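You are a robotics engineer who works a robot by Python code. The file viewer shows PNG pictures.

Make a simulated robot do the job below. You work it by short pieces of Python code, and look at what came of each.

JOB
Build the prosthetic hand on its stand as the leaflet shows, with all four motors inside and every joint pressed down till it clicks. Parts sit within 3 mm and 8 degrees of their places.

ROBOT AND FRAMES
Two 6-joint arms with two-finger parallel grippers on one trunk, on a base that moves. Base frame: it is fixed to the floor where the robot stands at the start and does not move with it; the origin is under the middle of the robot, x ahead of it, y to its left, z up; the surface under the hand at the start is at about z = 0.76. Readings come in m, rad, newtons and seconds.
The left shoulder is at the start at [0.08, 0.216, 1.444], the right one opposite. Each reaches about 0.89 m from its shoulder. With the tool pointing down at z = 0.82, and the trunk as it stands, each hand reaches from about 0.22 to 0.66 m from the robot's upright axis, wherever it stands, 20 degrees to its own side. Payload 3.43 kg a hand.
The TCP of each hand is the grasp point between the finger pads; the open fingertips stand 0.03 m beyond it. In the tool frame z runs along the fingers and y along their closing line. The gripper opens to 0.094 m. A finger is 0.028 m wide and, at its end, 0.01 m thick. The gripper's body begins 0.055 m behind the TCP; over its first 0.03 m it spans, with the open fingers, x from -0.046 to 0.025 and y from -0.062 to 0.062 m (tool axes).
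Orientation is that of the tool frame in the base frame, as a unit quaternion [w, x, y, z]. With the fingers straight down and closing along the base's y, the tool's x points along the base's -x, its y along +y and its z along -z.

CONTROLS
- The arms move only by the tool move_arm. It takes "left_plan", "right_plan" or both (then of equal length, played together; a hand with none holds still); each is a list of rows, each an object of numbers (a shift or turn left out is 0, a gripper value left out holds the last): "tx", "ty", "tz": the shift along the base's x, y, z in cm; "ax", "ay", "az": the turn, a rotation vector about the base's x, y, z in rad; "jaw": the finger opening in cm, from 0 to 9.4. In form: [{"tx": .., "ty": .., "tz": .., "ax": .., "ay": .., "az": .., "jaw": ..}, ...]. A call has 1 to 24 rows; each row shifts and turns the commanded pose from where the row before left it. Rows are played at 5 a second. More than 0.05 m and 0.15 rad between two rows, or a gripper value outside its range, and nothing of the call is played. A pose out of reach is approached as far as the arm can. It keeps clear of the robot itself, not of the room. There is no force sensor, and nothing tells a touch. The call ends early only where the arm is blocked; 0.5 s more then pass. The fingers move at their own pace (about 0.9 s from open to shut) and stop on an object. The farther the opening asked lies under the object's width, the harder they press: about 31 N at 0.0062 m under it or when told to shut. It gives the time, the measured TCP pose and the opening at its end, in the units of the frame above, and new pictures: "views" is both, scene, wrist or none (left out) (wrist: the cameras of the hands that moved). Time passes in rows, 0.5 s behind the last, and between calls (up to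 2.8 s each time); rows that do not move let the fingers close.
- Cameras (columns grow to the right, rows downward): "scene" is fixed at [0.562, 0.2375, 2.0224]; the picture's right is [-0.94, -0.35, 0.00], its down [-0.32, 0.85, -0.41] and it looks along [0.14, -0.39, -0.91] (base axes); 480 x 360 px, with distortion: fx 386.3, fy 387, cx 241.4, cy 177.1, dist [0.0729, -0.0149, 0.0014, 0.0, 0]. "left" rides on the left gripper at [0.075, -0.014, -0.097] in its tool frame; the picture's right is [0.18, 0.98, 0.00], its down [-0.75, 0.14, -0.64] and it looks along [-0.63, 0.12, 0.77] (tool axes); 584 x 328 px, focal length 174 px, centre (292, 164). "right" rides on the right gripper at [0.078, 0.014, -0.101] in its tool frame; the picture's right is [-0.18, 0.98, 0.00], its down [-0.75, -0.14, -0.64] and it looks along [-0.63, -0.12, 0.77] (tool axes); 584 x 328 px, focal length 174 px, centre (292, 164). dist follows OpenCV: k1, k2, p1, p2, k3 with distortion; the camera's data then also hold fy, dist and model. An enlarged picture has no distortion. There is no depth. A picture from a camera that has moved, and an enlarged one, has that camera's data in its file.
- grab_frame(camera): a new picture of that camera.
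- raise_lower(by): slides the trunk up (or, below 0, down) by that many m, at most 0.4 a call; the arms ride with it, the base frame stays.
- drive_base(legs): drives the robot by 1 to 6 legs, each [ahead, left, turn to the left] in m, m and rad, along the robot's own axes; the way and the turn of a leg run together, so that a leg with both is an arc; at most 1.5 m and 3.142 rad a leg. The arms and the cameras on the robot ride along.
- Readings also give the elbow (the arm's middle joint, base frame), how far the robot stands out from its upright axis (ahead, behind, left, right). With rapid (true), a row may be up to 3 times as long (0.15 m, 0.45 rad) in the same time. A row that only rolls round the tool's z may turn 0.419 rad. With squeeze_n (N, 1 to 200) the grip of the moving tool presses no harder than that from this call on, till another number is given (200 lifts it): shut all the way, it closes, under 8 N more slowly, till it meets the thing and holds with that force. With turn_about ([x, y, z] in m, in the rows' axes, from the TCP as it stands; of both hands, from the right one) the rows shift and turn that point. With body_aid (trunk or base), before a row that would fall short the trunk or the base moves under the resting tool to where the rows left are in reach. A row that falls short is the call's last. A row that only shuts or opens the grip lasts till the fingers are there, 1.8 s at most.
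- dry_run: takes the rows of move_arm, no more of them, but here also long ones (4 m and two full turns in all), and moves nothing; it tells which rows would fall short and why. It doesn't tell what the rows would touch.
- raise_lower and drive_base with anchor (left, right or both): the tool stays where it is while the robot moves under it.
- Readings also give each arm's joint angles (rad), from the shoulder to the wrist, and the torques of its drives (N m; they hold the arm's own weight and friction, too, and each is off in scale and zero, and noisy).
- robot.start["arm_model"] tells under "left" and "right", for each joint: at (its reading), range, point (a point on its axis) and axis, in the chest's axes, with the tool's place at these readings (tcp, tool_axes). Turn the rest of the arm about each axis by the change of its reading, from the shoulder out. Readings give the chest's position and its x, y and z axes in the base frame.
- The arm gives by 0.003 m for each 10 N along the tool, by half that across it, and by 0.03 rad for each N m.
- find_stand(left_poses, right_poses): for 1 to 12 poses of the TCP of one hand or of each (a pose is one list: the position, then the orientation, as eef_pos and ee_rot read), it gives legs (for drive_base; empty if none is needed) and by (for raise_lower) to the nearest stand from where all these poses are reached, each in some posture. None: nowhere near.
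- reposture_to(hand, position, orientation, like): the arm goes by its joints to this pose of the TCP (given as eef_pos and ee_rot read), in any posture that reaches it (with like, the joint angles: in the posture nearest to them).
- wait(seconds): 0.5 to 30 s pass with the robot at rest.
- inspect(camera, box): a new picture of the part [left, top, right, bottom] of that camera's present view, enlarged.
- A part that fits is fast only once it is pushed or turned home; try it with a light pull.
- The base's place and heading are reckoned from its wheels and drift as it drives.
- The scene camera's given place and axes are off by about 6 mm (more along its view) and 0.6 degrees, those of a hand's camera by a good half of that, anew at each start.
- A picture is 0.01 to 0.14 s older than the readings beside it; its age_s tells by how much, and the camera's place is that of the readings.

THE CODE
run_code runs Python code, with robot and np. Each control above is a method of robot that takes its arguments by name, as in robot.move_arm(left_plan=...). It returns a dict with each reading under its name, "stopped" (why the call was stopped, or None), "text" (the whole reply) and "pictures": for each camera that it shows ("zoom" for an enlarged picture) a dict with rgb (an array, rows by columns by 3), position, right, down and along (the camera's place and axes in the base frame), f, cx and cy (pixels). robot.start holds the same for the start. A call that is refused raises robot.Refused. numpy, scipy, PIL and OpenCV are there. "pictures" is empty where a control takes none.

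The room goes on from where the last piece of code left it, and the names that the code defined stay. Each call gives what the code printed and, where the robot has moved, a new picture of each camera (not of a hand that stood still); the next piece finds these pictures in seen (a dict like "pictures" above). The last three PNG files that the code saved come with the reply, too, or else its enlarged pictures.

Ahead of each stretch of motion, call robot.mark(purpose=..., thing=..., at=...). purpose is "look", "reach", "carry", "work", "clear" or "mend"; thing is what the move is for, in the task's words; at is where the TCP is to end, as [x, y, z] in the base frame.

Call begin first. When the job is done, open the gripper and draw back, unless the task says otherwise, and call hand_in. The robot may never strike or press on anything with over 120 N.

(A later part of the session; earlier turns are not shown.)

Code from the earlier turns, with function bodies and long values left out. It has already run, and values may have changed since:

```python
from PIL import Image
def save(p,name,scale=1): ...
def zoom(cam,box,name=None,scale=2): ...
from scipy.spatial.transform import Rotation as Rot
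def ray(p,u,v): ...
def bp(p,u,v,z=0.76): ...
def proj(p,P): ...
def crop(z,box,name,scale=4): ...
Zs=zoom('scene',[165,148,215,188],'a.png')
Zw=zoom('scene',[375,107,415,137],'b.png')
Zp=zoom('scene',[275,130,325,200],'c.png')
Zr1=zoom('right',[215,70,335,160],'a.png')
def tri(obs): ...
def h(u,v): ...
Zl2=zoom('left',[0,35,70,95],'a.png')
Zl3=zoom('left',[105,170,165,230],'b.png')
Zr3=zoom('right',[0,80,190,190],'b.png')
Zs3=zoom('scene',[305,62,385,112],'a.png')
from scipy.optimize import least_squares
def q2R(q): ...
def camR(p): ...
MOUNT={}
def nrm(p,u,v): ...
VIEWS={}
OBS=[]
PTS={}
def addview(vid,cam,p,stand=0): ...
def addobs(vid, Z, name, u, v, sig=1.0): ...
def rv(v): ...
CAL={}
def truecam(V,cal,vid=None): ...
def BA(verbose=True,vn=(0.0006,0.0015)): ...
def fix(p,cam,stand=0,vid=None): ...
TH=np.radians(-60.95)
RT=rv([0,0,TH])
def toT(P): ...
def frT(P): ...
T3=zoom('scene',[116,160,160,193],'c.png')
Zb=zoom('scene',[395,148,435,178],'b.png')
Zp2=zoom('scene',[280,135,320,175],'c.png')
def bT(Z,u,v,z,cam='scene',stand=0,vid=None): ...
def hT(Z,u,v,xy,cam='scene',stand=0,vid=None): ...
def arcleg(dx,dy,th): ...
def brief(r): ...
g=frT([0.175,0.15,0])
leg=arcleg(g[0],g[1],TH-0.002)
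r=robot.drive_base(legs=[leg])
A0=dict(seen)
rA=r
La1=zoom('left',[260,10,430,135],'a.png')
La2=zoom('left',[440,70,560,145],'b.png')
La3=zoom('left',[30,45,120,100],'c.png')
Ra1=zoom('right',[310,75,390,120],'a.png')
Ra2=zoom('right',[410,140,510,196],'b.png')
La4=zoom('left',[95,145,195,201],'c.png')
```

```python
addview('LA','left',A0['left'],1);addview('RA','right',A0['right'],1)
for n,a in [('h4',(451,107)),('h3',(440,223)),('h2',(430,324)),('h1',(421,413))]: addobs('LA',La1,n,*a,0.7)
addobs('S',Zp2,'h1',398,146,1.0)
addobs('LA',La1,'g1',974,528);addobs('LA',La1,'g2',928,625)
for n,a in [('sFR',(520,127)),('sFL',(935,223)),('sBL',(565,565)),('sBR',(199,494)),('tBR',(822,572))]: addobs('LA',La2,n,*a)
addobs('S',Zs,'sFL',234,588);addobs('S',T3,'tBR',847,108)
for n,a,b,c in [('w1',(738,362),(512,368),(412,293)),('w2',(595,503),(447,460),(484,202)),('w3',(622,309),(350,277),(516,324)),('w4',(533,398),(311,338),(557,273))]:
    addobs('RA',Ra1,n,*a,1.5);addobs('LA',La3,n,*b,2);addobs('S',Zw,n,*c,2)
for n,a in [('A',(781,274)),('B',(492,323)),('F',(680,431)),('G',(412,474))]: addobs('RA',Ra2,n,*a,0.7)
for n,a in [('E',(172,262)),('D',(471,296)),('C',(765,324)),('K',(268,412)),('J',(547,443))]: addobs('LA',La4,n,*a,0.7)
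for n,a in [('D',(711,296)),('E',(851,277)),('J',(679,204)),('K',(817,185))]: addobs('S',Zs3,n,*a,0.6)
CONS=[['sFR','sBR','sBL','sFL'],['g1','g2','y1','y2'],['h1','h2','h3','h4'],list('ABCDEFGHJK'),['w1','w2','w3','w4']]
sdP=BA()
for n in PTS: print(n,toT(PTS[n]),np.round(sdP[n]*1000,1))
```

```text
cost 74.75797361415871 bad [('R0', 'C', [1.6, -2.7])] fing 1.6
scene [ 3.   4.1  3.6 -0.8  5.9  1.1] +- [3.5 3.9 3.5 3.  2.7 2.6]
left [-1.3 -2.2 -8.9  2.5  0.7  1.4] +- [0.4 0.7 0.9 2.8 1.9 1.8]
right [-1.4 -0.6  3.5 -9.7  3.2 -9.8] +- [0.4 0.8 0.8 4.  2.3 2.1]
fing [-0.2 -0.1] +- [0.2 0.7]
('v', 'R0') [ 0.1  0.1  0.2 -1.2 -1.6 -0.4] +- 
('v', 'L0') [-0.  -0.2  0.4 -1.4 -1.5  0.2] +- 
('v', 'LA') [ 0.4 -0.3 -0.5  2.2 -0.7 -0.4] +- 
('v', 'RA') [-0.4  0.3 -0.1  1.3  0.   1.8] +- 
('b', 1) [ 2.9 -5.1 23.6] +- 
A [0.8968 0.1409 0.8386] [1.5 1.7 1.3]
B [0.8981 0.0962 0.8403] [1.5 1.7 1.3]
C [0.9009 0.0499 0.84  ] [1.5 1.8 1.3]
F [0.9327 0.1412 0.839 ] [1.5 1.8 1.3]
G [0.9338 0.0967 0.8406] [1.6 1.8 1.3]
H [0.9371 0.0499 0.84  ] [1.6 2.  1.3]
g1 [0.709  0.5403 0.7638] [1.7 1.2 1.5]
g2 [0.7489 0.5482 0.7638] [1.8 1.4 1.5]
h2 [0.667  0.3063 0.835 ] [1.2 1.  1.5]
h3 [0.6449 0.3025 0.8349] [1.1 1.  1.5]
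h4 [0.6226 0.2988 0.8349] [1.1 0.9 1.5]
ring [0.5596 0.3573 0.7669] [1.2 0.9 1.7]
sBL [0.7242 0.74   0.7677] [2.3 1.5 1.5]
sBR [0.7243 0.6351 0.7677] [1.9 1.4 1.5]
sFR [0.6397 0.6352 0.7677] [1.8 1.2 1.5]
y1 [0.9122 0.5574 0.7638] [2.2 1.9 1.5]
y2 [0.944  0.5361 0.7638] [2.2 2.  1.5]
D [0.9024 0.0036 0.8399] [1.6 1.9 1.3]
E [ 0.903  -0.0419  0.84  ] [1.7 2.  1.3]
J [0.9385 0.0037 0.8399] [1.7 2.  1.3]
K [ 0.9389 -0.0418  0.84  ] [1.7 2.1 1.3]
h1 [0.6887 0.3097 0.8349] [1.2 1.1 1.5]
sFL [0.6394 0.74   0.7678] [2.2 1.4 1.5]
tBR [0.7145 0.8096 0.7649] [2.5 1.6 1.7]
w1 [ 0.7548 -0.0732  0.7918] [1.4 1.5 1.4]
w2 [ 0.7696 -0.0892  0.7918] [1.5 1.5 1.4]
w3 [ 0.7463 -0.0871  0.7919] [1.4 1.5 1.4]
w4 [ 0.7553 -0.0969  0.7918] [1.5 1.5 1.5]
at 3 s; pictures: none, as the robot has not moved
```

```python
def h(u,v): return (u/2+0.25,v/2+0.25)
def resid():
    out={}
    for vid,n,xy,s in OBS:
        R,p=truecam(VIEWS[vid],CAL,vid);c=R.T@(PTS[n]-p); out.setdefault(vid,[]).append((n,np.round((c[:2]/c[2]-xy)*1000,1).tolist()))
    for k in out: print(k,out[k])
resid()
for z in (Zr3,Ra2,La4,La1,La2,Ra1,Zs3): print(z['f'],z['cx'],z['cy'],z['position'],z['along'])
print(A0['right']['position'],A0['right']['along'],A0['left']['position'],A0['left']['along'])
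```

```text
S [('ring', [0.2, 0.5]), ('h4', [0.1, -0.2]), ('h3', [0.0, -0.2]), ('h2', [0.0, -0.1]), ('sFR', [-0.1, 0.1]), ('sBR', [0.1, -0.1]), ('sBL', [0.1, 0.0]), ('g1', [-0.3, -0.0]), ('g2', [-0.2, -0.0]), ('y1', [0.2, -0.1]), ('y2', [0.2, -0.0]), ('A', [0.3, 0.3]), ('B', [-0.3, 0.2]), ('C', [-0.3, -0.0]), ('F', [0.3, 0.1]), ('G', [-0.4, 0.2]), ('H', [-0.1, -0.3]), ('h1', [-0.1, 0.0]), ('sFL', [-0.1, 0.1]), ('tBR', [-0.0, -0.0]), ('w1', [-0.2, 0.3]), ('w2', [-0.5, 0.0]), ('w3', [-0.2, 0.7]), ('w4', [-0.1, 0.0]), ('D', [0.1, -0.1]), ('E', [0.4, -0.2]), ('J', [-0.1, -0.2]), ('K', [0.3, -0.1])]
R0 [('ring', [-0.5, 1.6]), ('h4', [0.0, 0.1]), ('h3', [0.5, -0.3]), ('h2', [0.3, -0.5]), ('g1', [0.4, -3.5]), ('A', [-2.3, 1.3]), ('B', [0.1, 1.1]), ('C', [1.8, -3.1]), ('F', [-2.4, 1.8]), ('G', [-0.1, 1.8]), ('H', [0.7, -2.1])]
L0 [('ring', [0.3, -3.3]), ('sFR', [-0.4, -0.4]), ('sBR', [0.4, 0.3]), ('sBL', [-0.1, 0.8]), ('g1', [-0.6, -0.1]), ('g2', [-0.7, -0.7]), ('y1', [0.6, 0.4]), ('y2', [0.3, 0.6])]
LA [('h4', [0.5, -0.4]), ('h3', [-0.1, 0.3]), ('h2', [0.3, 0.6]), ('h1', [-0.5, -0.1]), ('g1', [0.4, 0.8]), ('g2', [0.5, -0.3]), ('sFR', [0.1, 0.2]), ('sFL', [-0.5, 0.0]), ('sBL', [0.0, 0.0]), ('sBR', [0.1, 0.2]), ('tBR', [0.0, -0.4]), ('w1', [-0.5, 0.8]), ('w2', [-1.0, 0.7]), ('w3', [-0.3, 0.4]), ('w4', [-0.5, -0.5]), ('E', [0.6, -0.5]), ('D', [0.1, -0.2]), ('C', [-0.9, 1.2]), ('K', [0.5, -0.3]), ('J', [-0.1, -0.3])]
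RA [('w1', [-0.1, 0.0]), ('w2', [-0.3, -0.2]), ('w3', [-0.2, 0.5]), ('w4', [0.2, 0.4]), ('A', [1.1, 0.8]), ('B', [-0.9, -0.6]), ('F', [1.1, 0.3]), ('G', [-1.3, -1.1])]
520.4 870.7 250.5 [ 0.4476 -0.3227  1.0962] [ 0.6309 -0.1181 -0.7668]
1019.3 -689.1 140.6 [ 0.1384 -0.6256  1.0974] [ 0.1915 -0.6134 -0.7662]
1019.3 1150.5 111.4 [ 0.5231 -0.4249  1.0932] [ 0.4016 -0.502  -0.766 ]
458.0 152.9 404.1 [ 0.5231 -0.4249  1.0932] [ 0.4016 -0.502  -0.766 ]
763.3 -617.7 411.1 [ 0.5231 -0.4249  1.0932] [ 0.4016 -0.502  -0.766 ]
1272.2 -130.8 648.7 [ 0.1384 -0.6256  1.0974] [ 0.1915 -0.6134 -0.7662]
2349.6 -384.1 721.9 [0.562  0.2375 2.0224] [ 0.1434 -0.3862 -0.9112]
[ 0.1384 -0.6256  1.0974] [ 0.1915 -0.6134 -0.7662] [ 0.5231 -0.4249  1.0932] [ 0.4016 -0.502  -0.766 ]
at 3 s; pictures: none, as the robot has not moved
```

```python
CONS=[['sFR','sBR','sBL','sFL'],['g1','g2','y1','y2'],['h1','h2','h3','h4'],['w1','w2','w3','w4']]
sdP=BA(); sdP=BA()
for n in PTS: print(n,toT(PTS[n]),np.round(sdP[n]*1000,1))
resid()
```

```text
cost 11.36280700074241 bad [] fing 0.6
scene [ 1.5  2.2 -0.7 -1.8  7.6  5.8] +- [3.4 3.7 3.4 2.9 2.7 2.6]
left [-0.9 -2.5 -9.3  0.6 -2.   2.1] +- [0.4 0.7 0.8 2.7 1.9 1.8]
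right [-0.2  0.4  4.  -2.5 -5.  -5.8] +- [0.4 0.7 0.8 3.3 2.4 2.1]
fing [-0.2 -0. ] +- [0.2 0.7]
('v', 'R0') [ 0.2 -0.   0.3 -0.4 -0.6 -0.1] +- 
('v', 'L0') [-0.2  0.  -0.   0.1  0.1 -0.3] +- 
('v', 'LA') [-0.  -0.  -0.1  0.1  0.1 -0.1] +- 
('v', 'RA') [ 0.  -0.  -0.1  0.1  0.3  0.2] +- 
('b', 1) [ 3.4 -2.7 19.2] +- 
cost 11.36280700074241 bad [] fing 0.6
scene [ 1.5  2.2 -0.7 -1.8  7.6  5.8] +- [3.4 3.7 3.4 2.9 2.7 2.6]
left [-0.9 -2.5 -9.3  0.6 -2.   2.1] +- [0.4 0.7 0.8 2.7 1.9 1.8]
right [-0.2  0.4  4.  -2.5 -5.  -5.8] +- [0.4 0.7 0.8 3.3 2.4 2.1]
fing [-0.2 -0. ] +- [0.2 0.7]
('v', 'R0') [ 0.2 -0.   0.3 -0.4 -0.6 -0.1] +- 
('v', 'L0') [-0.2  0.  -0.   0.1  0.1 -0.3] +- 
('v', 'LA') [-0.  -0.  -0.1  0.1  0.1 -0.1] +- 
('v', 'RA') [ 0.  -0.  -0.1  0.1  0.3  0.2] +- 
('b', 1) [ 3.4 -2.7 19.2] +- 
A [0.8989 0.1364 0.8355] [1.4 1.7 1.3]
B [0.899  0.0913 0.8386] [1.5 1.6 1.3]
C [0.8985 0.0467 0.8417] [1.5 2.  1.5]
F [0.9352 0.1363 0.8356] [1.5 1.8 1.3]
G [0.9349 0.0914 0.8386] [1.5 1.7 1.3]
H [0.9345 0.0465 0.8415] [1.6 2.1 1.5]
g1 [0.7107 0.5387 0.7621] [1.7 1.2 1.5]
g2 [0.7509 0.5467 0.7621] [1.8 1.4 1.5]
h2 [0.6666 0.3044 0.8348] [1.1 1.  1.5]
h3 [0.6445 0.3008 0.8348] [1.1 0.9 1.5]
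h4 [0.6222 0.2972 0.8348] [1.  0.9 1.5]
ring [0.5596 0.3559 0.7658] [1.1 0.9 1.7]
sBL [0.7273 0.7395 0.7658] [2.2 1.5 1.5]
sBR [0.7268 0.6342 0.7659] [1.9 1.4 1.5]
sFR [0.6418 0.6346 0.7659] [1.7 1.2 1.4]
y1 [0.9149 0.5553 0.7621] [2.1 1.9 1.5]
y2 [0.9466 0.5338 0.7621] [2.1 2.  1.5]
D [0.8984 0.0017 0.8437] [1.6 2.1 1.6]
E [ 0.898  -0.0427  0.8448] [1.6 2.1 1.5]
J [0.9343 0.0016 0.8439] [1.6 2.3 1.6]
K [ 0.9338 -0.043   0.8447] [1.7 2.3 1.6]
h1 [0.6885 0.3077 0.8348] [1.2 1.1 1.5]
sFL [0.6421 0.7398 0.7659] [2.1 1.4 1.5]
tBR [0.7181 0.8095 0.7626] [2.4 1.6 1.6]
w1 [ 0.7524 -0.0765  0.793 ] [1.4 1.4 1.4]
w2 [ 0.767  -0.0925  0.793 ] [1.5 1.5 1.4]
w3 [ 0.7437 -0.0902  0.7931] [1.4 1.5 1.4]
w4 [ 0.7526 -0.1001  0.793 ] [1.5 1.5 1.4]
S [('ring', [0.3, 0.4]), ('h4', [0.0, -0.1]), ('h3', [-0.0, -0.1]), ('h2', [0.0, 0.0]), ('sFR', [-0.1, 0.1]), ('sBR', [0.1, -0.1]), ('sBL', [0.1, 0.0]), ('g1', [-0.2, -0.0]), ('g2', [-0.3, -0.0]), ('y1', [0.1, -0.1]), ('y2', [0.0, 0.0]), ('A', [0.1, 0.1]), ('B', [-0.0, -0.1]), ('C', [-0.1, 0.0]), ('F', [0.1, -0.1]), ('G', [-0.1, -0.0]), ('H', [0.1, 0.0]), ('h1', [-0.1, 0.1]), ('sFL', [0.0, 0.1]), ('tBR', [-0.0, -0.0]), ('w1', [0.1, -0.0]), ('w2', [-0.2, -0.1]), ('w3', [-0.0, 0.4]), ('w4', [0.1, -0.1]), ('D', [-0.0, -0.0]), ('E', [-0.0, -0.0]), ('J', [-0.1, -0.1]), ('K', [0.1, 0.1])]
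R0 [('ring', [-0.4, 1.5]), ('h4', [-0.2, 0.0]), ('h3', [0.2, -0.1]), ('h2', [-0.1, -0.0]), ('g1', [1.7, -0.2]), ('A', [0.1, 0.2]), ('B', [0.0, -0.2]), ('C', [-0.3, -0.4]), ('F', [0.4, 0.0]), ('G', [-0.3, 0.1]), ('H', [0.1, 0.2])]
L0 [('ring', [0.5, -2.6]), ('sFR', [-0.0, -0.4]), ('sBR', [0.7, 0.2]), ('sBL', [-0.3, 0.6]), ('g1', [-0.6, -0.5]), ('g2', [-0.5, -0.6]), ('y1', [0.3, 0.1]), ('y2', [-0.0, 0.2])]
LA [('h4', [0.5, -0.4]), ('h3', [-0.2, -0.0]), ('h2', [0.2, 0.1]), ('h1', [-0.7, 0.0]), ('g1', [-0.6, 0.3]), ('g2', [0.0, -0.6]), ('sFR', [-0.1, 0.3]), ('sFL', [0.1, 0.3]), ('sBL', [0.3, 0.0]), ('sBR', [-0.3, 0.0]), ('tBR', [0.0, -0.4]), ('w1', [-0.2, 0.7]), ('w2', [-0.5, -0.1]), ('w3', [0.4, 0.3]), ('w4', [0.3, -1.1]), ('E', [-0.0, -0.0]), ('D', [-0.0, -0.0]), ('C', [0.1, 0.1]), ('K', [0.1, 0.2]), ('J', [-0.1, -0.1])]
RA [('w1', [0.1, -0.2]), ('w2', [-0.0, -0.1]), ('w3', [-0.3, 0.2]), ('w4', [0.2, 0.3]), ('A', [-0.0, 0.1]), ('B', [0.0, -0.0]), ('F', [0.0, -0.0]), ('G', [-0.0, -0.1])]
at 3 s; pictures: none, as the robot has not moved
```

```python
from scipy import ndimage as ndi
from PIL import ImageDraw
def FX(Z,vid):
    V=VIEWS[vid]; return fix(Z,V['cam'],V['stand'],vid)
def pT(Zf,P): return proj(Zf,frT(np.atleast_2d(P)))
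def circ(c,r,n=72,a0=0,a1=360):
    a=np.radians(np.linspace(a0,a1,n)); return np.stack([c[0]+r*np.cos(a),c[1]+r*np.sin(a),np.full(n,c[2])],1)
def overlay(Zf,curves,name,scale=2,col=(255,0,0),gamma=1.0):
    a=np.asarray(Zf['rgb']).astype(float)
    if gamma!=1: a=255*(a/255)**gamma
    im=Image.fromarray(a.astype('uint8')); im=im.resize((im.width*scale,im.height*scale),Image.BICUBIC); d=ImageDraw.Draw(im)
    for c in curves:
        q=np.atleast_2d(pT(Zf,c))*scale-0.5
        if len(q)==1: x,y=q[0]; d.line([(x-5,y),(x+5,y)],fill=col);d.line([(x,y-5),(x,y+5)],fill=col)
        else:
            for x,y in q: d.point((x,y),fill=col); d.point((x+1,y),fill=col)
    if name: im.save(name)
    return im
def fitcirc(obs,x0,free=(0,1,2,3)):
    x0=np.array(x0,float)
    def f(y):
        x=x0.copy();x[list(free)]=y
        return [np.linalg.norm(toT(bp(Zf,*h(*a),x[2]))[:2]-x[:2])-x[3] for Zf,pts in obs for a in pts]
    s=least_squares(f,x0[list(free)],x_scale=.001); x=x0.copy();x[list(free)]=s.x; return x,np.round(np.std(s.fun)*1000,2)
print('wrist rim',fitcirc([(FX(Ra1,'RA'),[(381,400),(812,290),(640,132),(550,556),(445,222),(770,180),(445,522)]),(FX(La3,'LA'),[(248,200),(340,120),(510,180),(690,360),(733,450),(660,531),(520,500)])],[.754,-.09,.78,.025]))
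print('wrist foot',fitcirc([(FX(Ra1,'RA'),[(347,320),(385,198),(490,100),(590,76),(660,90)]),(FX(La3,'LA'),[(510,93),(620,120),(720,178),(800,250)])],[.754,-.09,.757,.025]))
print('pegbase',tri([(FX(Ra1,'RA'),*h(599,279)),(FX(La3,'LA'),*h(433,259))]))
print('ring top',fitcirc([(FX(Zr1,'R0'),[(731,255),(943,245),(833,359),(760,326),(912,326)]),(FX(Zl2,'L0'),[(46,178),(100,114),(240,136),(400,232),(552,450),(480,523),(300,462),(130,330)]),(FX(Zp,'S'),[(268,575),(431,575),(349,501)])],[.5596,.356,.766,.028]))
print('ring foot',fitcirc([(FX(Zl2,'L0'),[(200,104),(330,142),(480,234),(613,440),(590,350)]),(FX(Zr1,'R0'),[(840,139),(780,157),(900,157)])],[.5596,.356,.757,.028]))
print('boss',fitcirc([(FX(La2,'LA'),[(464,475),(515,382),(600,315),(735,273),(799,320),(520,522)]),(FX(Zs,'S'),[(321,318),(617,318),(469,187),(469,449)]),(FX(Zl3,'L0'),[(447,345),(520,307),(620,333),(700,410)])],[.684,.687,.785,.029]))
print('step',fitcirc([(FX(La2,'LA'),[(552,472),(590,408),(660,355),(740,333),(787,370),(600,506)]),(FX(Zs,'S'),[(364,297),(563,297),(463,208),(463,386)]),(FX(Zl3,'L0'),[(462,380),(510,360),(590,380),(640,425)])],[.684,.687,.794,.019]))
print('peg',toT(tri([(FX(La2,'LA'),*h(804,425)),(FX(Zs,'S'),*h(403,307))])[0]),toT(tri([(FX(La2,'LA'),*h(718,406)),(FX(Zs,'S'),*h(514,293))])[0]))
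```

```text
wrist rim (array([ 0.7538, -0.0899,  0.7805,  0.0258]), np.float64(0.33))
wrist foot (array([ 0.7543, -0.0896,  0.7561,  0.026 ]), np.float64(0.13))
pegbase (array([ 0.2824, -0.694 ,  0.7824]), [0.1, 0.1])
ring top (array([0.5595, 0.3566, 0.7665, 0.028 ]), np.float64(0.46))
ring foot (array([0.56  , 0.3572, 0.7562, 0.0276]), np.float64(0.5))
boss (array([0.6842, 0.6868, 0.7862, 0.0288]), np.float64(0.45))
step (array([0.6841, 0.6869, 0.7953, 0.0196]), np.float64(0.52))
peg [0.677  0.6973 0.8078] [0.6767 0.6757 0.808 ]
at 3 s; pictures: none, as the robot has not moved
```

```python
STAND=1
def b2o(P,R=None,stand=None):   # true bench coords -> odometry base frame
    b=CAL[('b',stand or STAND)];Q=rv([0,0,b[2]]); p=Q.T@(frT(P)-[b[0],b[1],0])
    return p if R is None else (p,Q.T@RT@R)
def o2b(p,R=None,stand=None):
    b=CAL[('b',stand or STAND)];Q=rv([0,0,b[2]]); P=toT(Q@np.asarray(p)+[b[0],b[1],0])
    return P if R is None else (P,RT.T@Q@R)
RD=np.diag([1.,-1,-1])
def Ryt(yaw,tilt=0,roll=0): return rv([0,0,np.radians(yaw)])@RD@rv([0,-np.radians(tilt),0])@rv([np.radians(roll),0,0])
def ang(R,near=180):
    a=Rot.from_matrix(R@RD).as_euler('ZYX',degrees=True)  # Rz(yaw) Ry(tilt) Rx(roll)
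    return np.array([near+(a[0]-near+180)%360-180,a[1],a[2]])
assert np.allclose(ang(Ryt(100,20,3),100),[100,20,3])
CMD={};JAW={'left':0.094,'right':0.094};YAW={'left':180,'right':180}
def toolpic(hand,Z):
    Rm,pm=MOUNT[hand];R=camR(Z)@Rm.T; return np.array(Z['position'])-R@pm,R
def sync(r,hands=('left','right')):
    for hd in hands: CMD[hd]=(np.array(r[hd+'_eef_pos']),q2R(r[hd+'_ee_rot']))
def cur(hand):
    P,R=o2b(*CMD[hand]);a=ang(R,YAW[hand]); return np.r_[P,a,JAW[hand]]
def W(d,s,z,yaw,tilt=0,jaw=None,roll=0,blend=0.03,v=None): return dict(q=[d,s,z,yaw,tilt,roll,jaw],blend=blend,v=v)
def traj(hand,wps,v=0.042,w=7.8,acc=3):
    Q=[cur(hand)];B=[0];Vv=[v]
    for a in wps:
        q=list(a['q']); q[6]=Q[-1][6] if q[6] is None else q[6]; Q.append(np.array(q,float));B.append(a['blend']);Vv.append(a['v'] or v)
    pts=[Q[0]];vs=[Vv[1]];last=Q[0]
    for i in range(1,len(Q)):
        if i<len(Q)-1 and B[i]>0:
            l0=np.linalg.norm(Q[i][:3]-Q[i-1][:3])+1e-9;l1=np.linalg.norm(Q[i+1][:3]-Q[i][:3])+1e-9
            a=Q[i]+(Q[i-1]-Q[i])*min(B[i]/l0,0.5);b=Q[i]+(Q[i+1]-Q[i])*min(B[i]/l1,0.5)
            for t in np.linspace(0,1,41)[1:]: pts.append(last+(a-last)*t);vs.append(Vv[i])
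            for t in np.linspace(0,1,21)[1:]: pts.append((1-t)**2*a+2*t*(1-t)*Q[i]+t*t*b);vs.append(Vv[i]*(1-t)+Vv[i+1]*t)
            last=b
        else:
            for t in np.linspace(0,1,41)[1:]: pts.append(last+(Q[i]-last)*t);vs.append(Vv[i])
            last=Q[i]
    pts=np.array(pts);vs=np.array(vs);D=np.diff(pts,axis=0)
    dl=np.maximum(np.maximum(np.linalg.norm(D[:,:3],axis=1)/vs[1:],np.linalg.norm(D[:,3:6],axis=1)/w),1e-9)
    L=np.r_[0,np.cumsum(dl)]; return pts,L
def nrows(L,acc=2): 
    T=L[-1]; return max(1,int(np.ceil(T+acc if T>=acc else 2*np.sqrt(T*acc)-1e-6)))
def rowsof(hand,pts,L,N,acc=2):
    t=np.linspace(0,1,2001);f=min(acc/N,0.5);vel=np.minimum(1,np.minimum(t,1-t)/f);s=np.cumsum(vel);s=(s-s[0])/(s[-1]-s[0])
    rows=[];p,R=CMD[hand]
    for k in range(1,N+1):
        l=np.interp(k/N,t,s)*L[-1]; q=np.array([np.interp(l,L,pts[:,j]) for j in range(7)]) if k<N else pts[-1]
        p2,R2=b2o(q[:3],Ryt(*q[3:6]));dp=(p2-p)*100;a=Rot.from_matrix(R2@R.T).as_rotvec()
        rows.append((dict(tx=dp[0],ty=dp[1],tz=dp[2],ax=a[0],ay=a[1],az=a[2],jaw=float(np.clip(q[6]*100,0,9.4))),p2,R2,q));p,R=p2,R2
    return rows
def clean(rows): return [{k:round(float(x),6) for k,x in r[0].items()} for r in rows]
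LAST={}
def go(left=None,right=None,dry=False,views='none',v=0.042,acc=2,N=None,quiet=False,**kw):
    T={hd:traj(hd,w,v) for hd,w in (('left',left),('right',right)) if w}
    N=N or max(nrows(L,acc) for _,L in T.values()); RW={hd:rowsof(hd,*T[hd],N,acc) for hd in T}
    if dry:
        RR={}
        for hd in RW:
            k=int(np.ceil(N/24)); rr=RW[hd]; out=[];p,R=CMD[hd]
            for x in rr[::-1][::k][::-1]:
                dp=(x[1]-p)*100;a=Rot.from_matrix(x[2]@R.T).as_rotvec();p,R=x[1],x[2]
                out.append(dict(tx=float(dp[0]),ty=float(dp[1]),tz=float(dp[2]),ax=float(a[0]),ay=float(a[1]),az=float(a[2])))
            RR[hd+'_plan']=out
        r=robot.dry_run(**RR); print(N,'rows;',r['text']); return r
    for i in range(0,N,24):
        r=robot.move_arm(**{hd+'_plan':clean(RW[hd][i:i+24]) for hd in RW},views=views if i+24>=N else 'none',**kw)
        for hd in RW:
            x=RW[hd][min(i+24,N)-1];CMD[hd]=(x[1],x[2]);JAW[hd]=x[3][6];YAW[hd]=x[3][3]
        LAST['r']=r
        if r['stopped']: print('STOPPED',r['stopped']);print(r['text']);break
    if not quiet: rep(r,list(RW),N)
    return r
def rep(r,hands,N=''):
    for hd in hands:
        P,R=o2b(np.array(r[hd+'_eef_pos']),q2R(r[hd+'_ee_rot']));c=cur(hd)
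        print(hd,N,'t',r['t'],'at',P,np.round(ang(R,YAW[hd]),1),'err mm',np.round((P-c[:3])*1000,1),'open',r[hd+'_opening'],'chest z',r['chest position'][2],'\n   q',r[hd+'_joint angles'],'tq',r[hd+'_joint torques'])
def mark(p,t,P): robot.mark(purpose=p,thing=t,at=[float(x) for x in b2o(np.array(P[:3],float))])
# commanded poses: start poses carried along by the base
ch=np.array(rA['chest position']);hd_=np.arctan2(rA['chest axes'][1][0],rA['chest axes'][0][0]); print(hd_)
for hd in ('left','right'):
    a=toolpic(hd,A0[hd]); print(hd,a[0],rA[hd+'_eef_pos'],ang(a[1]),ang(q2R(rA[hd+'_ee_rot'])))
    CMD[hd]=((a[0]+np.array(rA[hd+'_eef_pos']))/2, rv([0,0,-1.0828])@np.diag([-1.,1,-1]))
    print(cur(hd))
RING=np.array([0.5597,0.3568]);WR=np.array([0.754,-0.0898]);ZT=0.7562
wl=[W(0.575,0.345,0.93,180,jaw=0.08,blend=0.05),W(*RING,0.83,180,jaw=0.078)]
wr=[W(0.748,-0.10,0.91,140,jaw=0.08,blend=0.05),W(*WR,0.845,132.5,jaw=0.076)]
go(wl,wr,dry=True)
go(wl+[W(*RING,0.788,180)],wr+[W(*WR,0.793,132.5)],dry=True);
```

```text
1.082727322453162
left [ 0.5698 -0.4849  0.9961] [0.5699, -0.4856, 0.9969] [118.0584   0.1069  -0.0578] [117.9939   0.       0.    ]
[  0.6998   0.2776   0.9965 180.0091   0.       0.       0.094 ]
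right [ 0.1627 -0.701   0.9968] [0.1622, -0.7005, 0.9959] [118.0476   0.1539   0.0971] [117.9938  -0.0982   0.059 ]
[  0.6992  -0.1833   0.9963 180.0091   0.       0.       0.094 ]
9 rows; every row is in reach
10 rows; every row is in reach
at 3 s; pictures: scene
```

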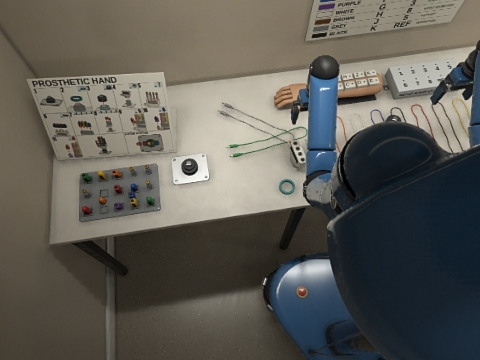

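```python
mark('reach','ring and wrist piece',[*RING,0.83])
r=go(wl,wr,views='none')
def look(hand,P,half,name=None,scale=2):
    # enlarged picture about bench point P; half = half width in px of the whole picture
    g=robot.grab_frame(camera=hand)['pictures'][hand]
    u,v=pT(fix(g,hand,STAND if hand!='scene' else 0),P); W_,H_=g['rgb'].shape[1],g['rgb'].shape[0]; hv=half*H_/W_
    u=np.clip(u,half,W_-half);v=np.clip(v,hv,H_-hv)
    z=zoom(hand,[float(u-half),float(v-hv),float(u+half),float(v+hv)],None)
    z=fix(z,hand,STAND if hand!='scene' else 0); z['raw']=g; z['hand']=hand
    if name: save(z,name,scale)
    return z
Lb=look('left',[*RING,0.766],75);Rb=look('right',[*WR,0.782],75)
overlay(Lb,[circ([*RING,0.7662],0.028),circ([*RING,0.7562],0.028)],'a.png')
overlay(Rb,[circ([*WR,0.782],0.026),circ([*WR,0.7562],0.026)]+[toT(PTS[n])[None] for n in ('w1','w2','w3','w4')],'b.png')
for hd,z in (('left',Lb),('right',Rb)):
    P,R=o2b(*toolpic(hd,z['raw']));print(hd,P,ang(R))
```

```text
left 9 t 6.4 at [0.5607 0.355  0.8287] [179.9  -0.2   0.3] err mm [ 1.  -1.8 -1.3] open 0.0778 chest z 1.4426 
   q [-0.038, -0.127, 0.0, 1.672, 0.003, -1.548, 0.038] tq [0.08, 4.04, 0.29, 9.65, -0.06, -0.03, -0.05]
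right 9 t 6.4 at [ 0.7519 -0.0914  0.8468] [132.5  -0.1   0.3] err mm [-2.1 -1.6  1.8] open 0.076 chest z 1.4426 
   q [0.056, 0.447, 0.0, 0.984, -0.002, -1.435, 0.771] tq [-0.01, 14.04, -0.34, 7.08, -0.04, -0.1, 0.06]
left [0.5607 0.3547 0.8282] [179.98    -0.2714   0.3238]
right [ 0.7528 -0.0904  0.8467] [132.6281  -0.0789   0.2879]
at 6 s; pictures: scene, right, left, a.png, b.png
```

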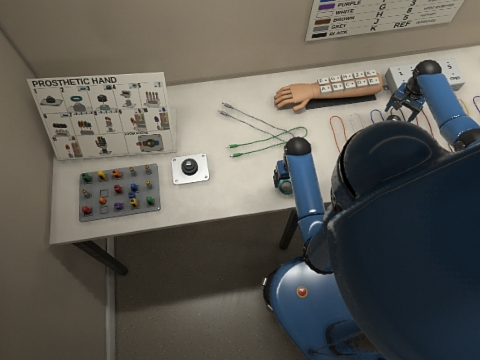

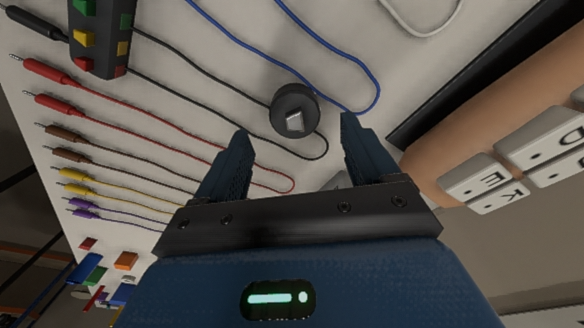

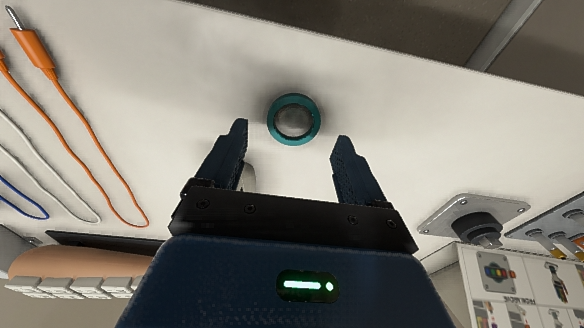

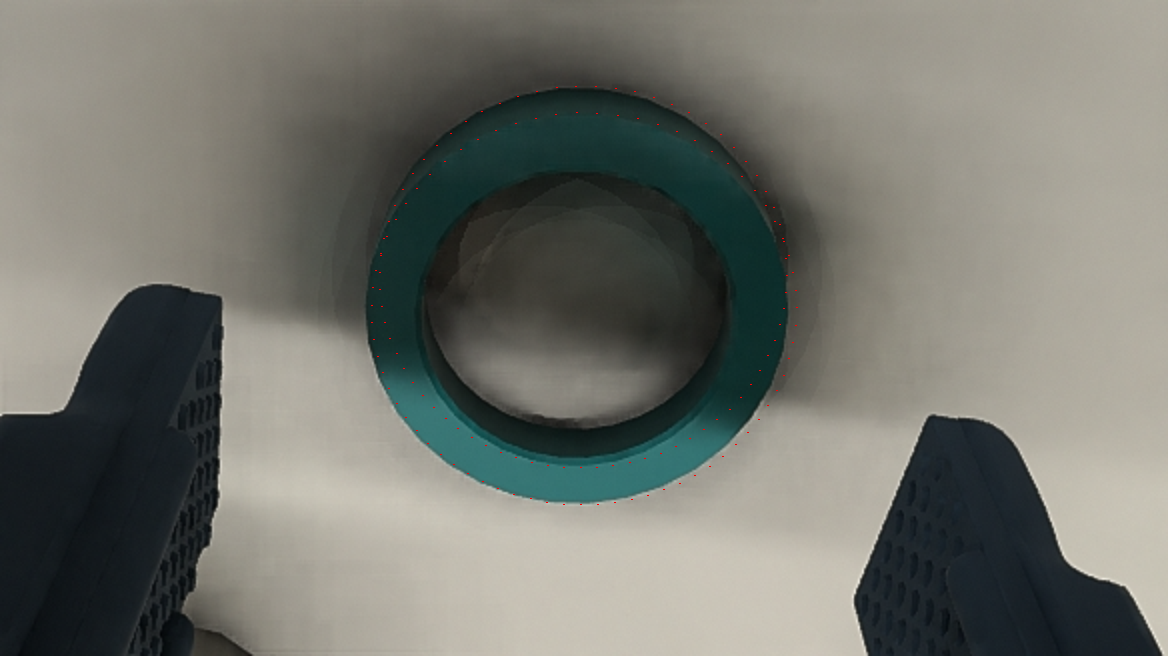

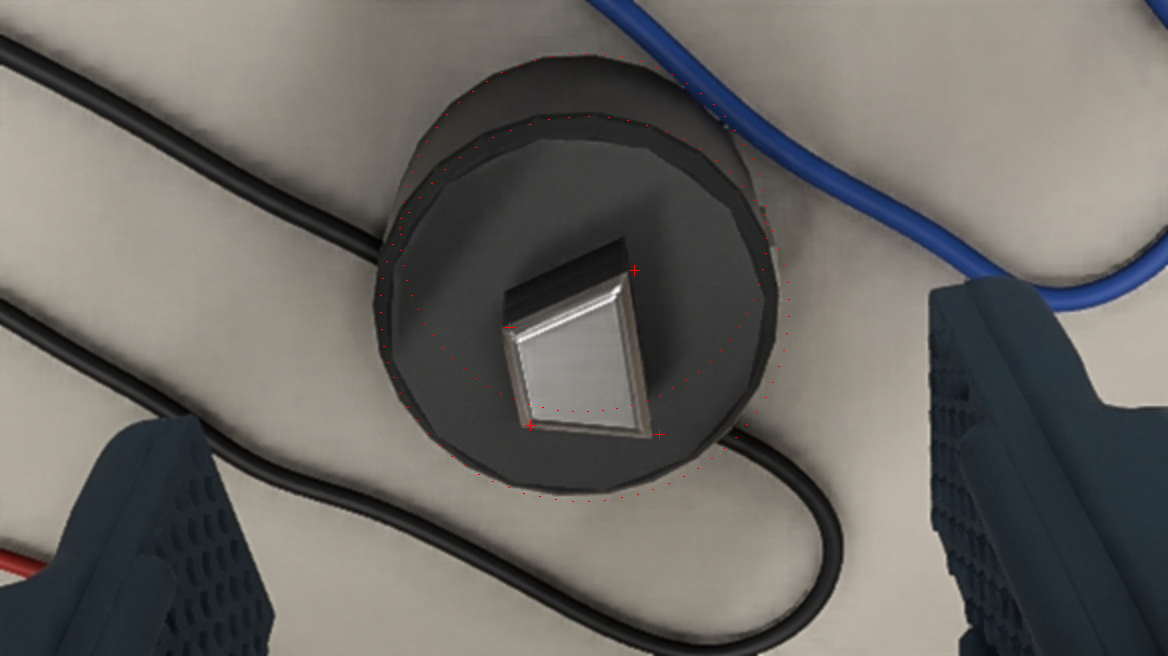

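```python
Rb2=zoom('right',[40,0,190,85],'a.png')
Lb2=zoom('left',[410,185,540,258],'b.png')
addview('RB','right',Rb['raw'],1);addview('LB','left',Lb['raw'],1)
def addobsF(vid,Zf,name,u,v,sig=1.0): OBS.append((vid,name,nrm(Zf,*h(u,v)),sig/Zf['f']))
for n,a in [('w1',(628,272)),('w2',(652,438)),('w3',(503,327)),('w4',(523,427))]: addobs('RB',Rb,n,*a,1.5)
print('ring',fitcirc([(FX(dict(Lb,**{k:Lb['raw'][k] for k in ('position','right','down','along')}),'LB'),[(366,310),(788,305),(578,502),(428,448),(728,448),(390,400),(765,400)])],[.5596,.356,.7662,.028]))
```

```text
ring (array([0.4789, 0.34  , 0.9315, 0.    ]), np.float64(0.0))
at 6 s; pictures: a.png, b.png
```

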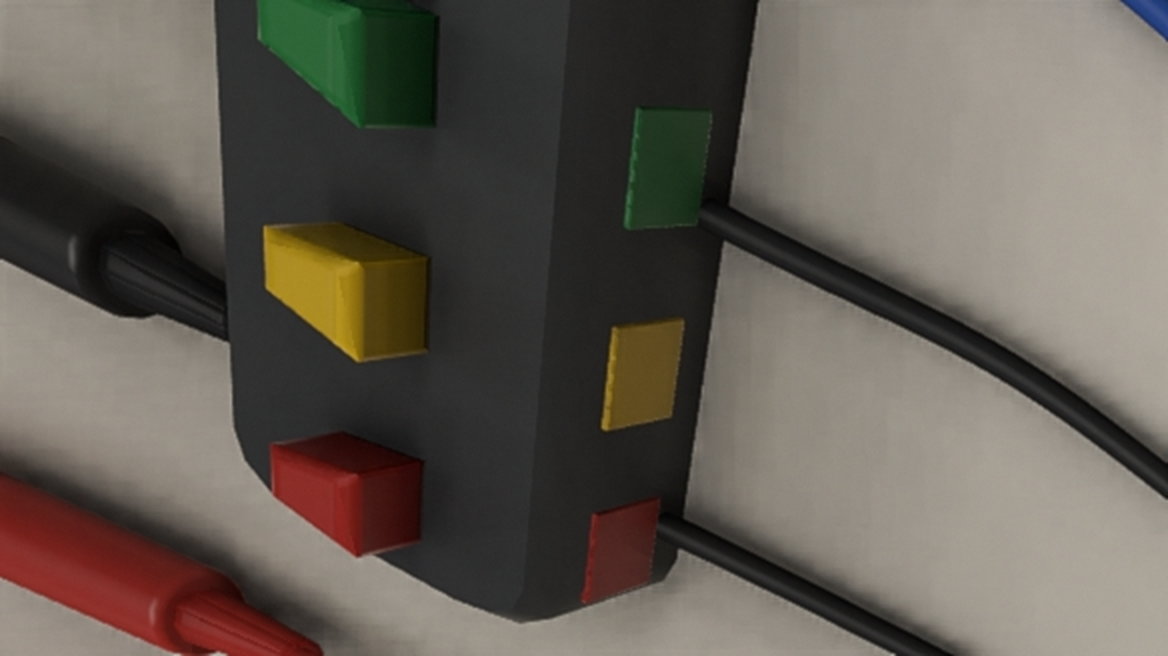

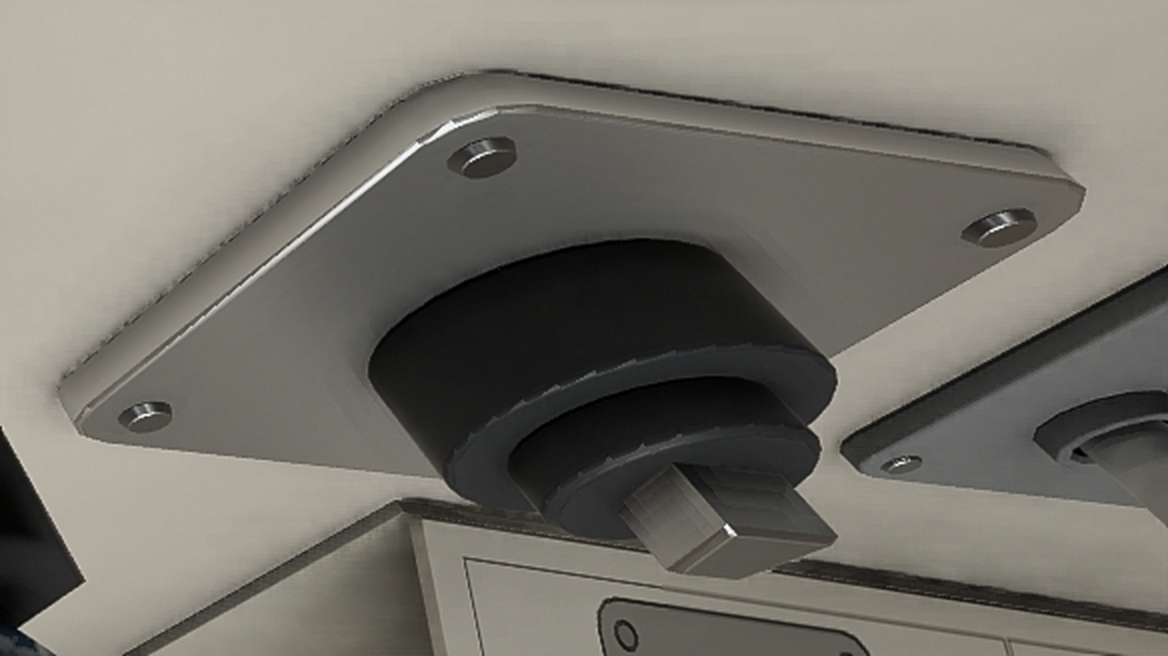

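```python
for n,a in [('sFR',(487,164)),('sFL',(1005,233)),('sBR',(150,421)),('tBR',(903,466))]: addobs('LB',Lb2,n,*a,1.3)
for n,a,b,c in [('pFL',(837,537),(804,425),(403,307)),('pFR',(730,526),(718,406),(514,293)),('pBR',(668,570),(676,484),(486,227)),('pBL',(738,579),(712,489),(417,233))]:
    addobs('LB',Lb2,n,*a,2);addobs('LA',La2,n,*b,2);addobs('S',Zs,n,*c,2)
for n,a,b in [('r2',(358,556),(740,232)),('r1',(352,474),(690,234)),('ye2',(359,361),(591,238)),('ye1',(360,262),(540,240)),('gr2',(359,126),(442,246))]:
    addobs('RB',Rb2,n,*a,2.5);addobs('S',Zb,n,*b,2)
CONS+=[['r1','r2','ye1','ye2','gr2'],['pFL','pFR','pBR','pBL']]
sdP=BA()
for n in ['ring','w1','w2','w3','w4','r1','r2','ye1','ye2','gr2','pFL','pFR','pBR','pBL','sFR','sBL']: print(n,toT(PTS[n]),np.round(sdP[n]*1000,1))
def raw(z): return dict(z,**{k:z['raw'][k] for k in ('position','right','down','along')})
def inTool(hand,z):  # picture with the true camera given in the tool frame (usable with bp/proj)
    Rm,pm=MOUNT[hand];e=CAL[hand];R=Rm@rv(e[3:]);p=pm+Rm@e[:3]
    return dict(z,position=p,right=R[:,0],down=R[:,1],along=R[:,2])
c=fitcirc([(FX(raw(Lb),'LB'),[(366,310),(788,305),(578,502),(428,448),(728,448),(390,400),(765,400)])],[.5596,.356,.7662,.028],free=(0,1,3));print('ring',c)
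for hd,z,vid in (('left',Lb,'LB'),('right',Rb,'RB')):
    P,R=o2b(*toolpic(hd,z['raw']));print(hd,P+toT(CAL[('v',vid)][:3]),ang(R),cur(hd))
print(np.mean([toT(PTS[n]) for n in ('w1','w2','w3','w4')],0))
```

```text
cost 24.756755008081132 bad [('LA', 'pBR', [-3.0, -1.8])] fing 0.6
scene [ 1.   3.3 -0.  -0.9  8.   6.2] +- [3.2 3.4 2.9 2.6 2.4 2.5]
left [-0.9 -2.6 -9.4 -0.2 -1.8  2.9] +- [0.4 0.6 0.8 2.4 1.7 1.7]
right [-0.2  0.5  4.  -1.7 -5.2 -5.9] +- [0.4 0.7 0.8 3.  2.2 1.9]
fing [-0.2 -0. ] +- [0.2 0.7]
('v', 'R0') [ 0.2 -0.   0.2 -0.4 -0.6 -0.1] +- 
('v', 'L0') [-0.2  0.  -0.1  0.2  0.3 -0.3] +- 
('v', 'LA') [-0.  -0.1 -0.5 -0.3  1.2 -0.8] +- 
('v', 'RA') [-0.2  0.1 -0.1  0.2  0.3 -0.4] +- 
('v', 'RB') [ 0.3 -0.1  0.   0.1 -0.1  0.6] +- 
('v', 'LB') [-0.   0.1  0.5  0.2 -1.3  0.5] +- 
('b', 1) [ 3.3 -3.1 19.9] +- 
ring [0.5596 0.3558 0.7654] [1.  0.9 1.6]
w1 [ 0.7523 -0.0765  0.793 ] [1.3 1.2 1.2]
w2 [ 0.7669 -0.0927  0.793 ] [1.4 1.3 1.2]
w3 [ 0.7436 -0.0902  0.7931] [1.4 1.3 1.2]
w4 [ 0.7525 -0.1002  0.793 ] [1.4 1.3 1.2]
r1 [ 0.5835 -0.1391  0.7857] [1.3 1.5 1.2]
r2 [ 0.5832 -0.1477  0.7857] [1.3 1.5 1.2]
ye1 [ 0.5862 -0.1164  0.7857] [1.3 1.4 1.2]
ye2 [ 0.5855 -0.1254  0.7857] [1.3 1.5 1.2]
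gr2 [ 0.5877 -0.103   0.7857] [1.3 1.4 1.2]
pFL [0.6772 0.6971 0.8074] [1.7 1.3 1.3]
pFR [0.6768 0.6757 0.8074] [1.7 1.3 1.3]
pBR [0.6921 0.6801 0.8074] [1.8 1.4 1.3]
pBL [0.6925 0.6932 0.8074] [1.8 1.4 1.3]
sFR [0.6421 0.6345 0.7655] [1.5 1.2 1.3]
sBL [0.7276 0.7394 0.7654] [1.9 1.5 1.3]
ring (array([0.56  , 0.3565, 0.7662, 0.028 ]), np.float64(0.19))
left [0.5606 0.3548 0.8286] [180.0189  -0.2714   0.3238] [  0.5597   0.3569   0.83   180.0389   0.       0.       0.078 ]
right [ 0.7533 -0.09    0.8467] [132.6671  -0.0789   0.2879] [  0.7543  -0.0896   0.845  132.5389   0.       0.       0.076 ]
[ 0.7538 -0.0899  0.793 ]
at 6 s; pictures: none, as the robot has not moved
```

```python
def act(hand,g=None):
    g=g or robot.grab_frame(camera=hand)['pictures'][hand]
    P,R=o2b(*toolpic(hand,g)); return np.r_[P,ang(R,YAW[hand])]
def rel(hand,dd=0,ds=0,dz=0,dyaw=0,dtilt=0,droll=0,jaw=None,**k):
    c=cur(hand); return W(c[0]+dd,c[1]+ds,c[2]+dz,c[3]+dyaw,c[4]+dtilt,jaw,c[5]+droll,**k)
mark('reach','ring and wrist piece',[*RING,0.7885])
r=go([rel('left',-0.0006,0.0017,-0.0398,jaw=0.07)],[rel('right',0.0005,0.0001,-0.0535,jaw=0.068)],v=0.03)
print(act('left'),act('right'))
Lc=look('left',[*RING,0.766],85);Rc=look('right',[*WR,0.782],85)
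overlay(Lc,[circ([0.56,0.3565,0.7662],0.028),circ([0.56,0.3565,0.7562],0.028)],'a.png')
overlay(Rc,[circ([*WR,0.782],0.026),circ([*WR,0.7562],0.026)]+[toT(PTS[n])[None] for n in ('w1','w2','w3','w4')],'b.png')
```

```text
left 4 t 8.3 at [0.5593 0.3567 0.7896] [180.   -0.2   0.1] err mm [ 0.3 -1.9 -0.6] open 0.0698 chest z 1.4426 
   q [-0.033, -0.108, 0.0, 1.529, 0.003, -1.426, 0.031] tq [0.06, 4.71, 0.1, 8.47, -0.16, 0.0, -0.01]
right 4 t 8.3 at [ 0.7519 -0.0914  0.7905] [132.6   0.3   0.2] err mm [-2.9 -1.9 -1. ] open 0.0679 chest z 1.4426 
   q [0.056, 0.545, 0.0, 0.632, -0.003, -1.175, 0.773] tq [0.07, 14.68, -0.31, 6.49, -0.04, -0.16, 0.05]
[  0.5598   0.3572   0.7895 179.992   -0.1824   0.1285] [  0.753   -0.0929   0.7913 132.5511   0.2421   0.0783]
at 8 s; pictures: scene, right, left, a.png, b.png
```

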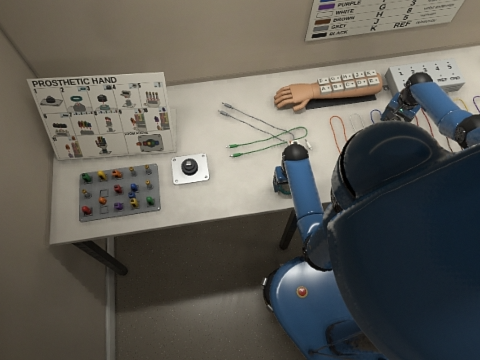

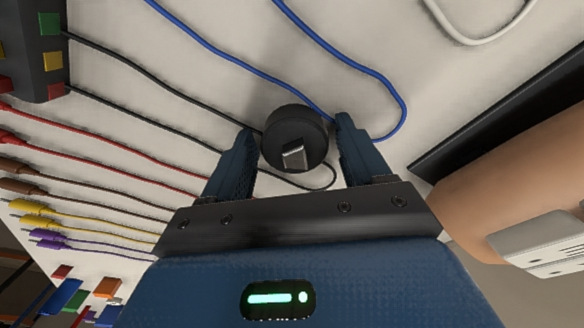

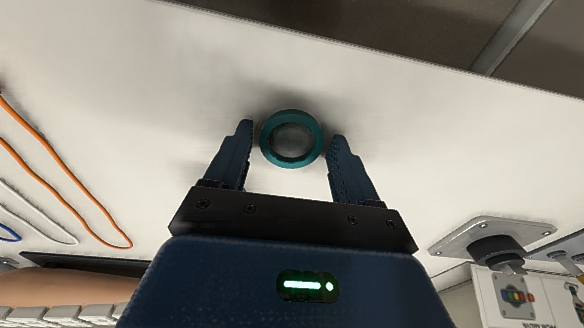

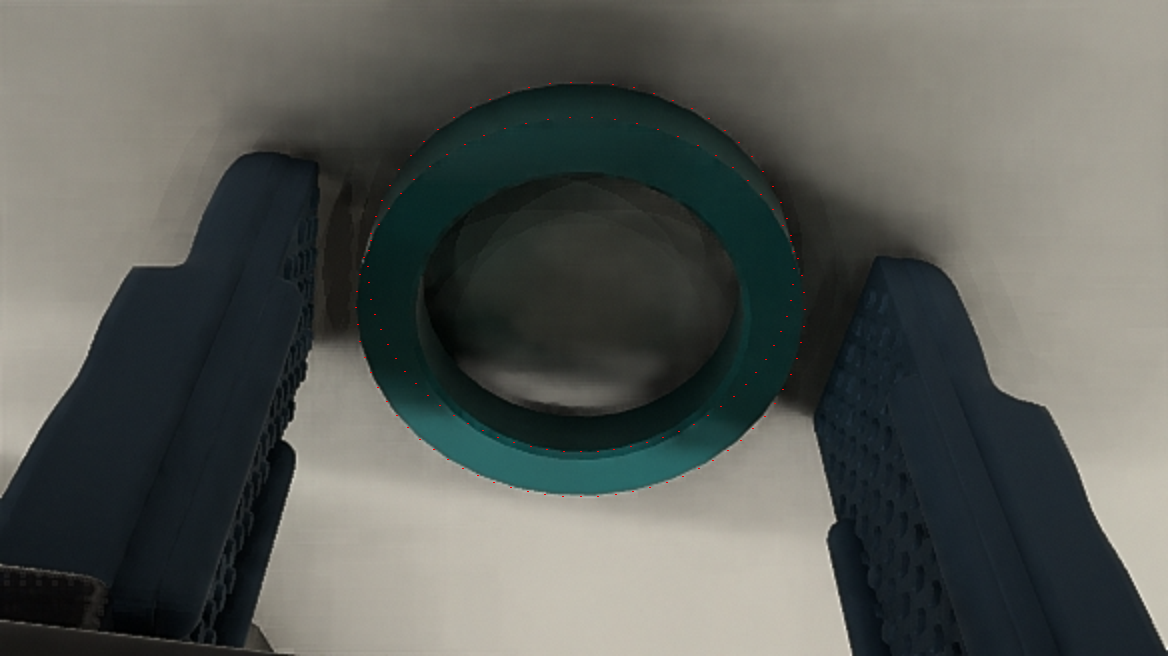

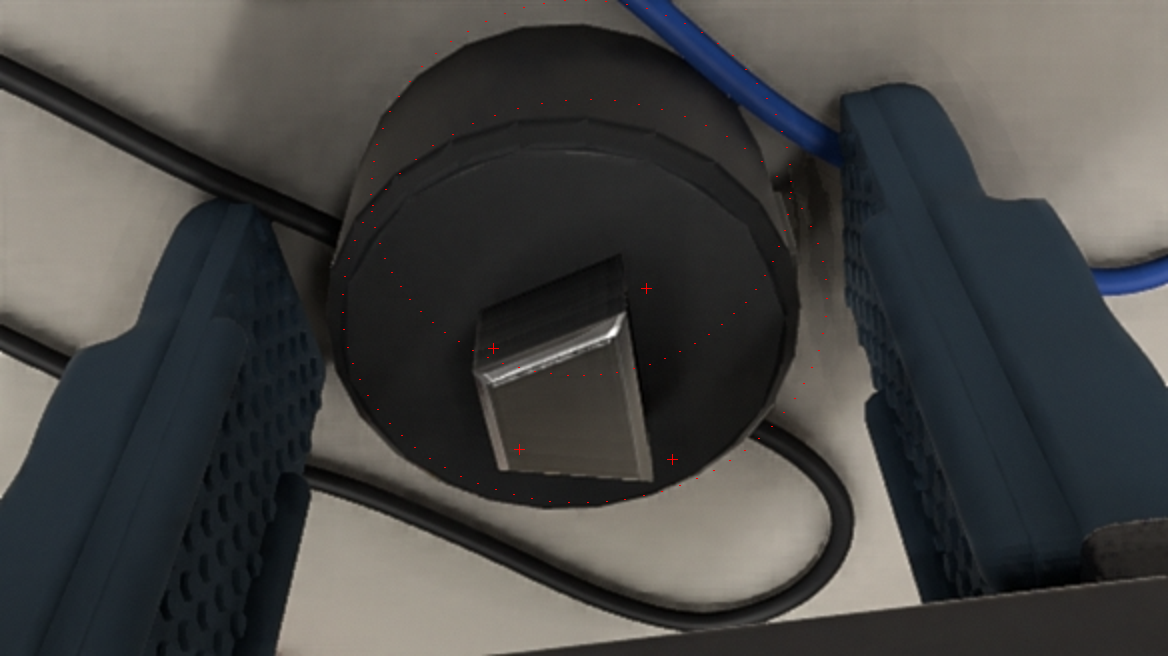

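```python
AM=robot.start['arm_model']
def fk(hand,r):
    m=AM[hand];q=np.array(r[hand+'_joint angles'])-np.array(m['at']);p=np.array(m['tcp']);R=np.array(m['tool_axes']).T
    for i in range(6,-1,-1):
        a=np.array(m['axis'][i]); 
        if np.linalg.norm(a)<.5: continue
        Q=rv(a/np.linalg.norm(a)*q[i]);o=np.array(m['point'][i]);p=o+Q@(p-o);R=Q@R
    return p,R
for hd in ('left','right'): print(hd,fk(hd,r)[0],fk(hd,rA)[0])
print(r['chest position'],r['chest axes'],r['robot x, y, heading'],rA['chest position'],rA['chest axes'])
def pnp(hand,items,q0=None,fixrot=True,sig=(0.004,0.25)):
    # items: (picture, bench point, u2, v2); returns the true tool pose in bench coords
    q0=cur(hand)[:6] if q0 is None else np.array(q0[:6])
    def f(q):
        R=Ryt(*q[3:6]);out=[]
        for Z,P,u,v in items:
            Zt=inTool(hand,Z); out+=list((proj(Zt,R.T@(np.array(P)-q[:3]))-np.array(h(u,v)))/1.0)
        return np.r_[out,(q[:3]-q0[:3])/sig[0],(q[3:]-q0[3:])/sig[1]]
    s=least_squares(f,q0,x_scale=[.001]*3+[.1]*3); return s.x,np.round(np.abs(s.fun[:-6]).max(),1)
print(pnp('right',[(Rc,toT(PTS[n]),*a) for n,a in [('w1',(626,312)),('w2',(653,482)),('w3',(473,370)),('w4',(497,470))]]),cur('right'))
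```

```text
left [ 0.3849  0.205  -0.6529] [ 0.5249  0.125  -0.4477]
right [ 0.578  -0.244  -0.6514] [ 0.5247 -0.3358 -0.4473]
[0.2126, -0.0796, 1.4426] [[0.4692, -0.8831, -0.0001], [0.8831, 0.4692, 0.0], [0.0, 0.0, 1.0]] [0.2111, -0.0794, -1.085] [0.2135, -0.0787, 1.4434] [[0.4689, -0.8832, 0.0007], [0.8832, 0.4689, -0.0003], [0.0, 0.0007, 1.0]]
(array([  0.7541,  -0.0906,   0.7894, 132.66  ,   0.0062,   0.0452]), np.float64(0.9)) [  0.7548  -0.0895   0.7915 132.5389   0.       0.       0.068 ]
at 8 s; pictures: none, as the robot has not moved
```

```python
def grip(left=None,right=None,**kw):
    pl={hd+'_plan':[dict(jaw=j*100)] for hd,j in (('left',left),('right',right)) if j is not None}
    r=robot.move_arm(**pl,**kw); LAST['r']=r
    for hd,j in (('left',left),('right',right)):
        if j is not None: JAW[hd]=j; print(hd,'opening',r[hd+'_opening'],'t',r['t'],r['stopped'])
    return r
r=grip(0,0); rep(r,['left','right'])
Ld=look('left',[*RING,0.766],85,'a.png');Rd=look('right',[*WR,0.782],85,'b.png')
```

```text
left opening 0.0548 t 9.7 None
right opening 0.051 t 9.7 None
left  t 9.7 at [0.5596 0.3565 0.79  ] [180.1  -0.2  -0.1] err mm [ 0.5 -2.1 -0.2] open 0.0548 chest z 1.4426 
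   q [-0.037, -0.108, 0.0, 1.531, -0.002, -1.426, 0.037] tq [-0.25, 5.24, 0.26, 8.13, -0.25, 0.04, 0.04]
right  t 9.7 at [ 0.7521 -0.0915  0.7909] [132.7   0.2   0.1] err mm [-2.7 -2.  -0.6] open 0.051 chest z 1.4426 
   q [0.056, 0.545, 0.0, 0.632, -0.003, -1.176, 0.773] tq [0.0, 14.72, -0.26, 6.21, -0.03, -0.09, 0.05]
at 10 s; pictures: scene, right, left, a.png, b.png
```

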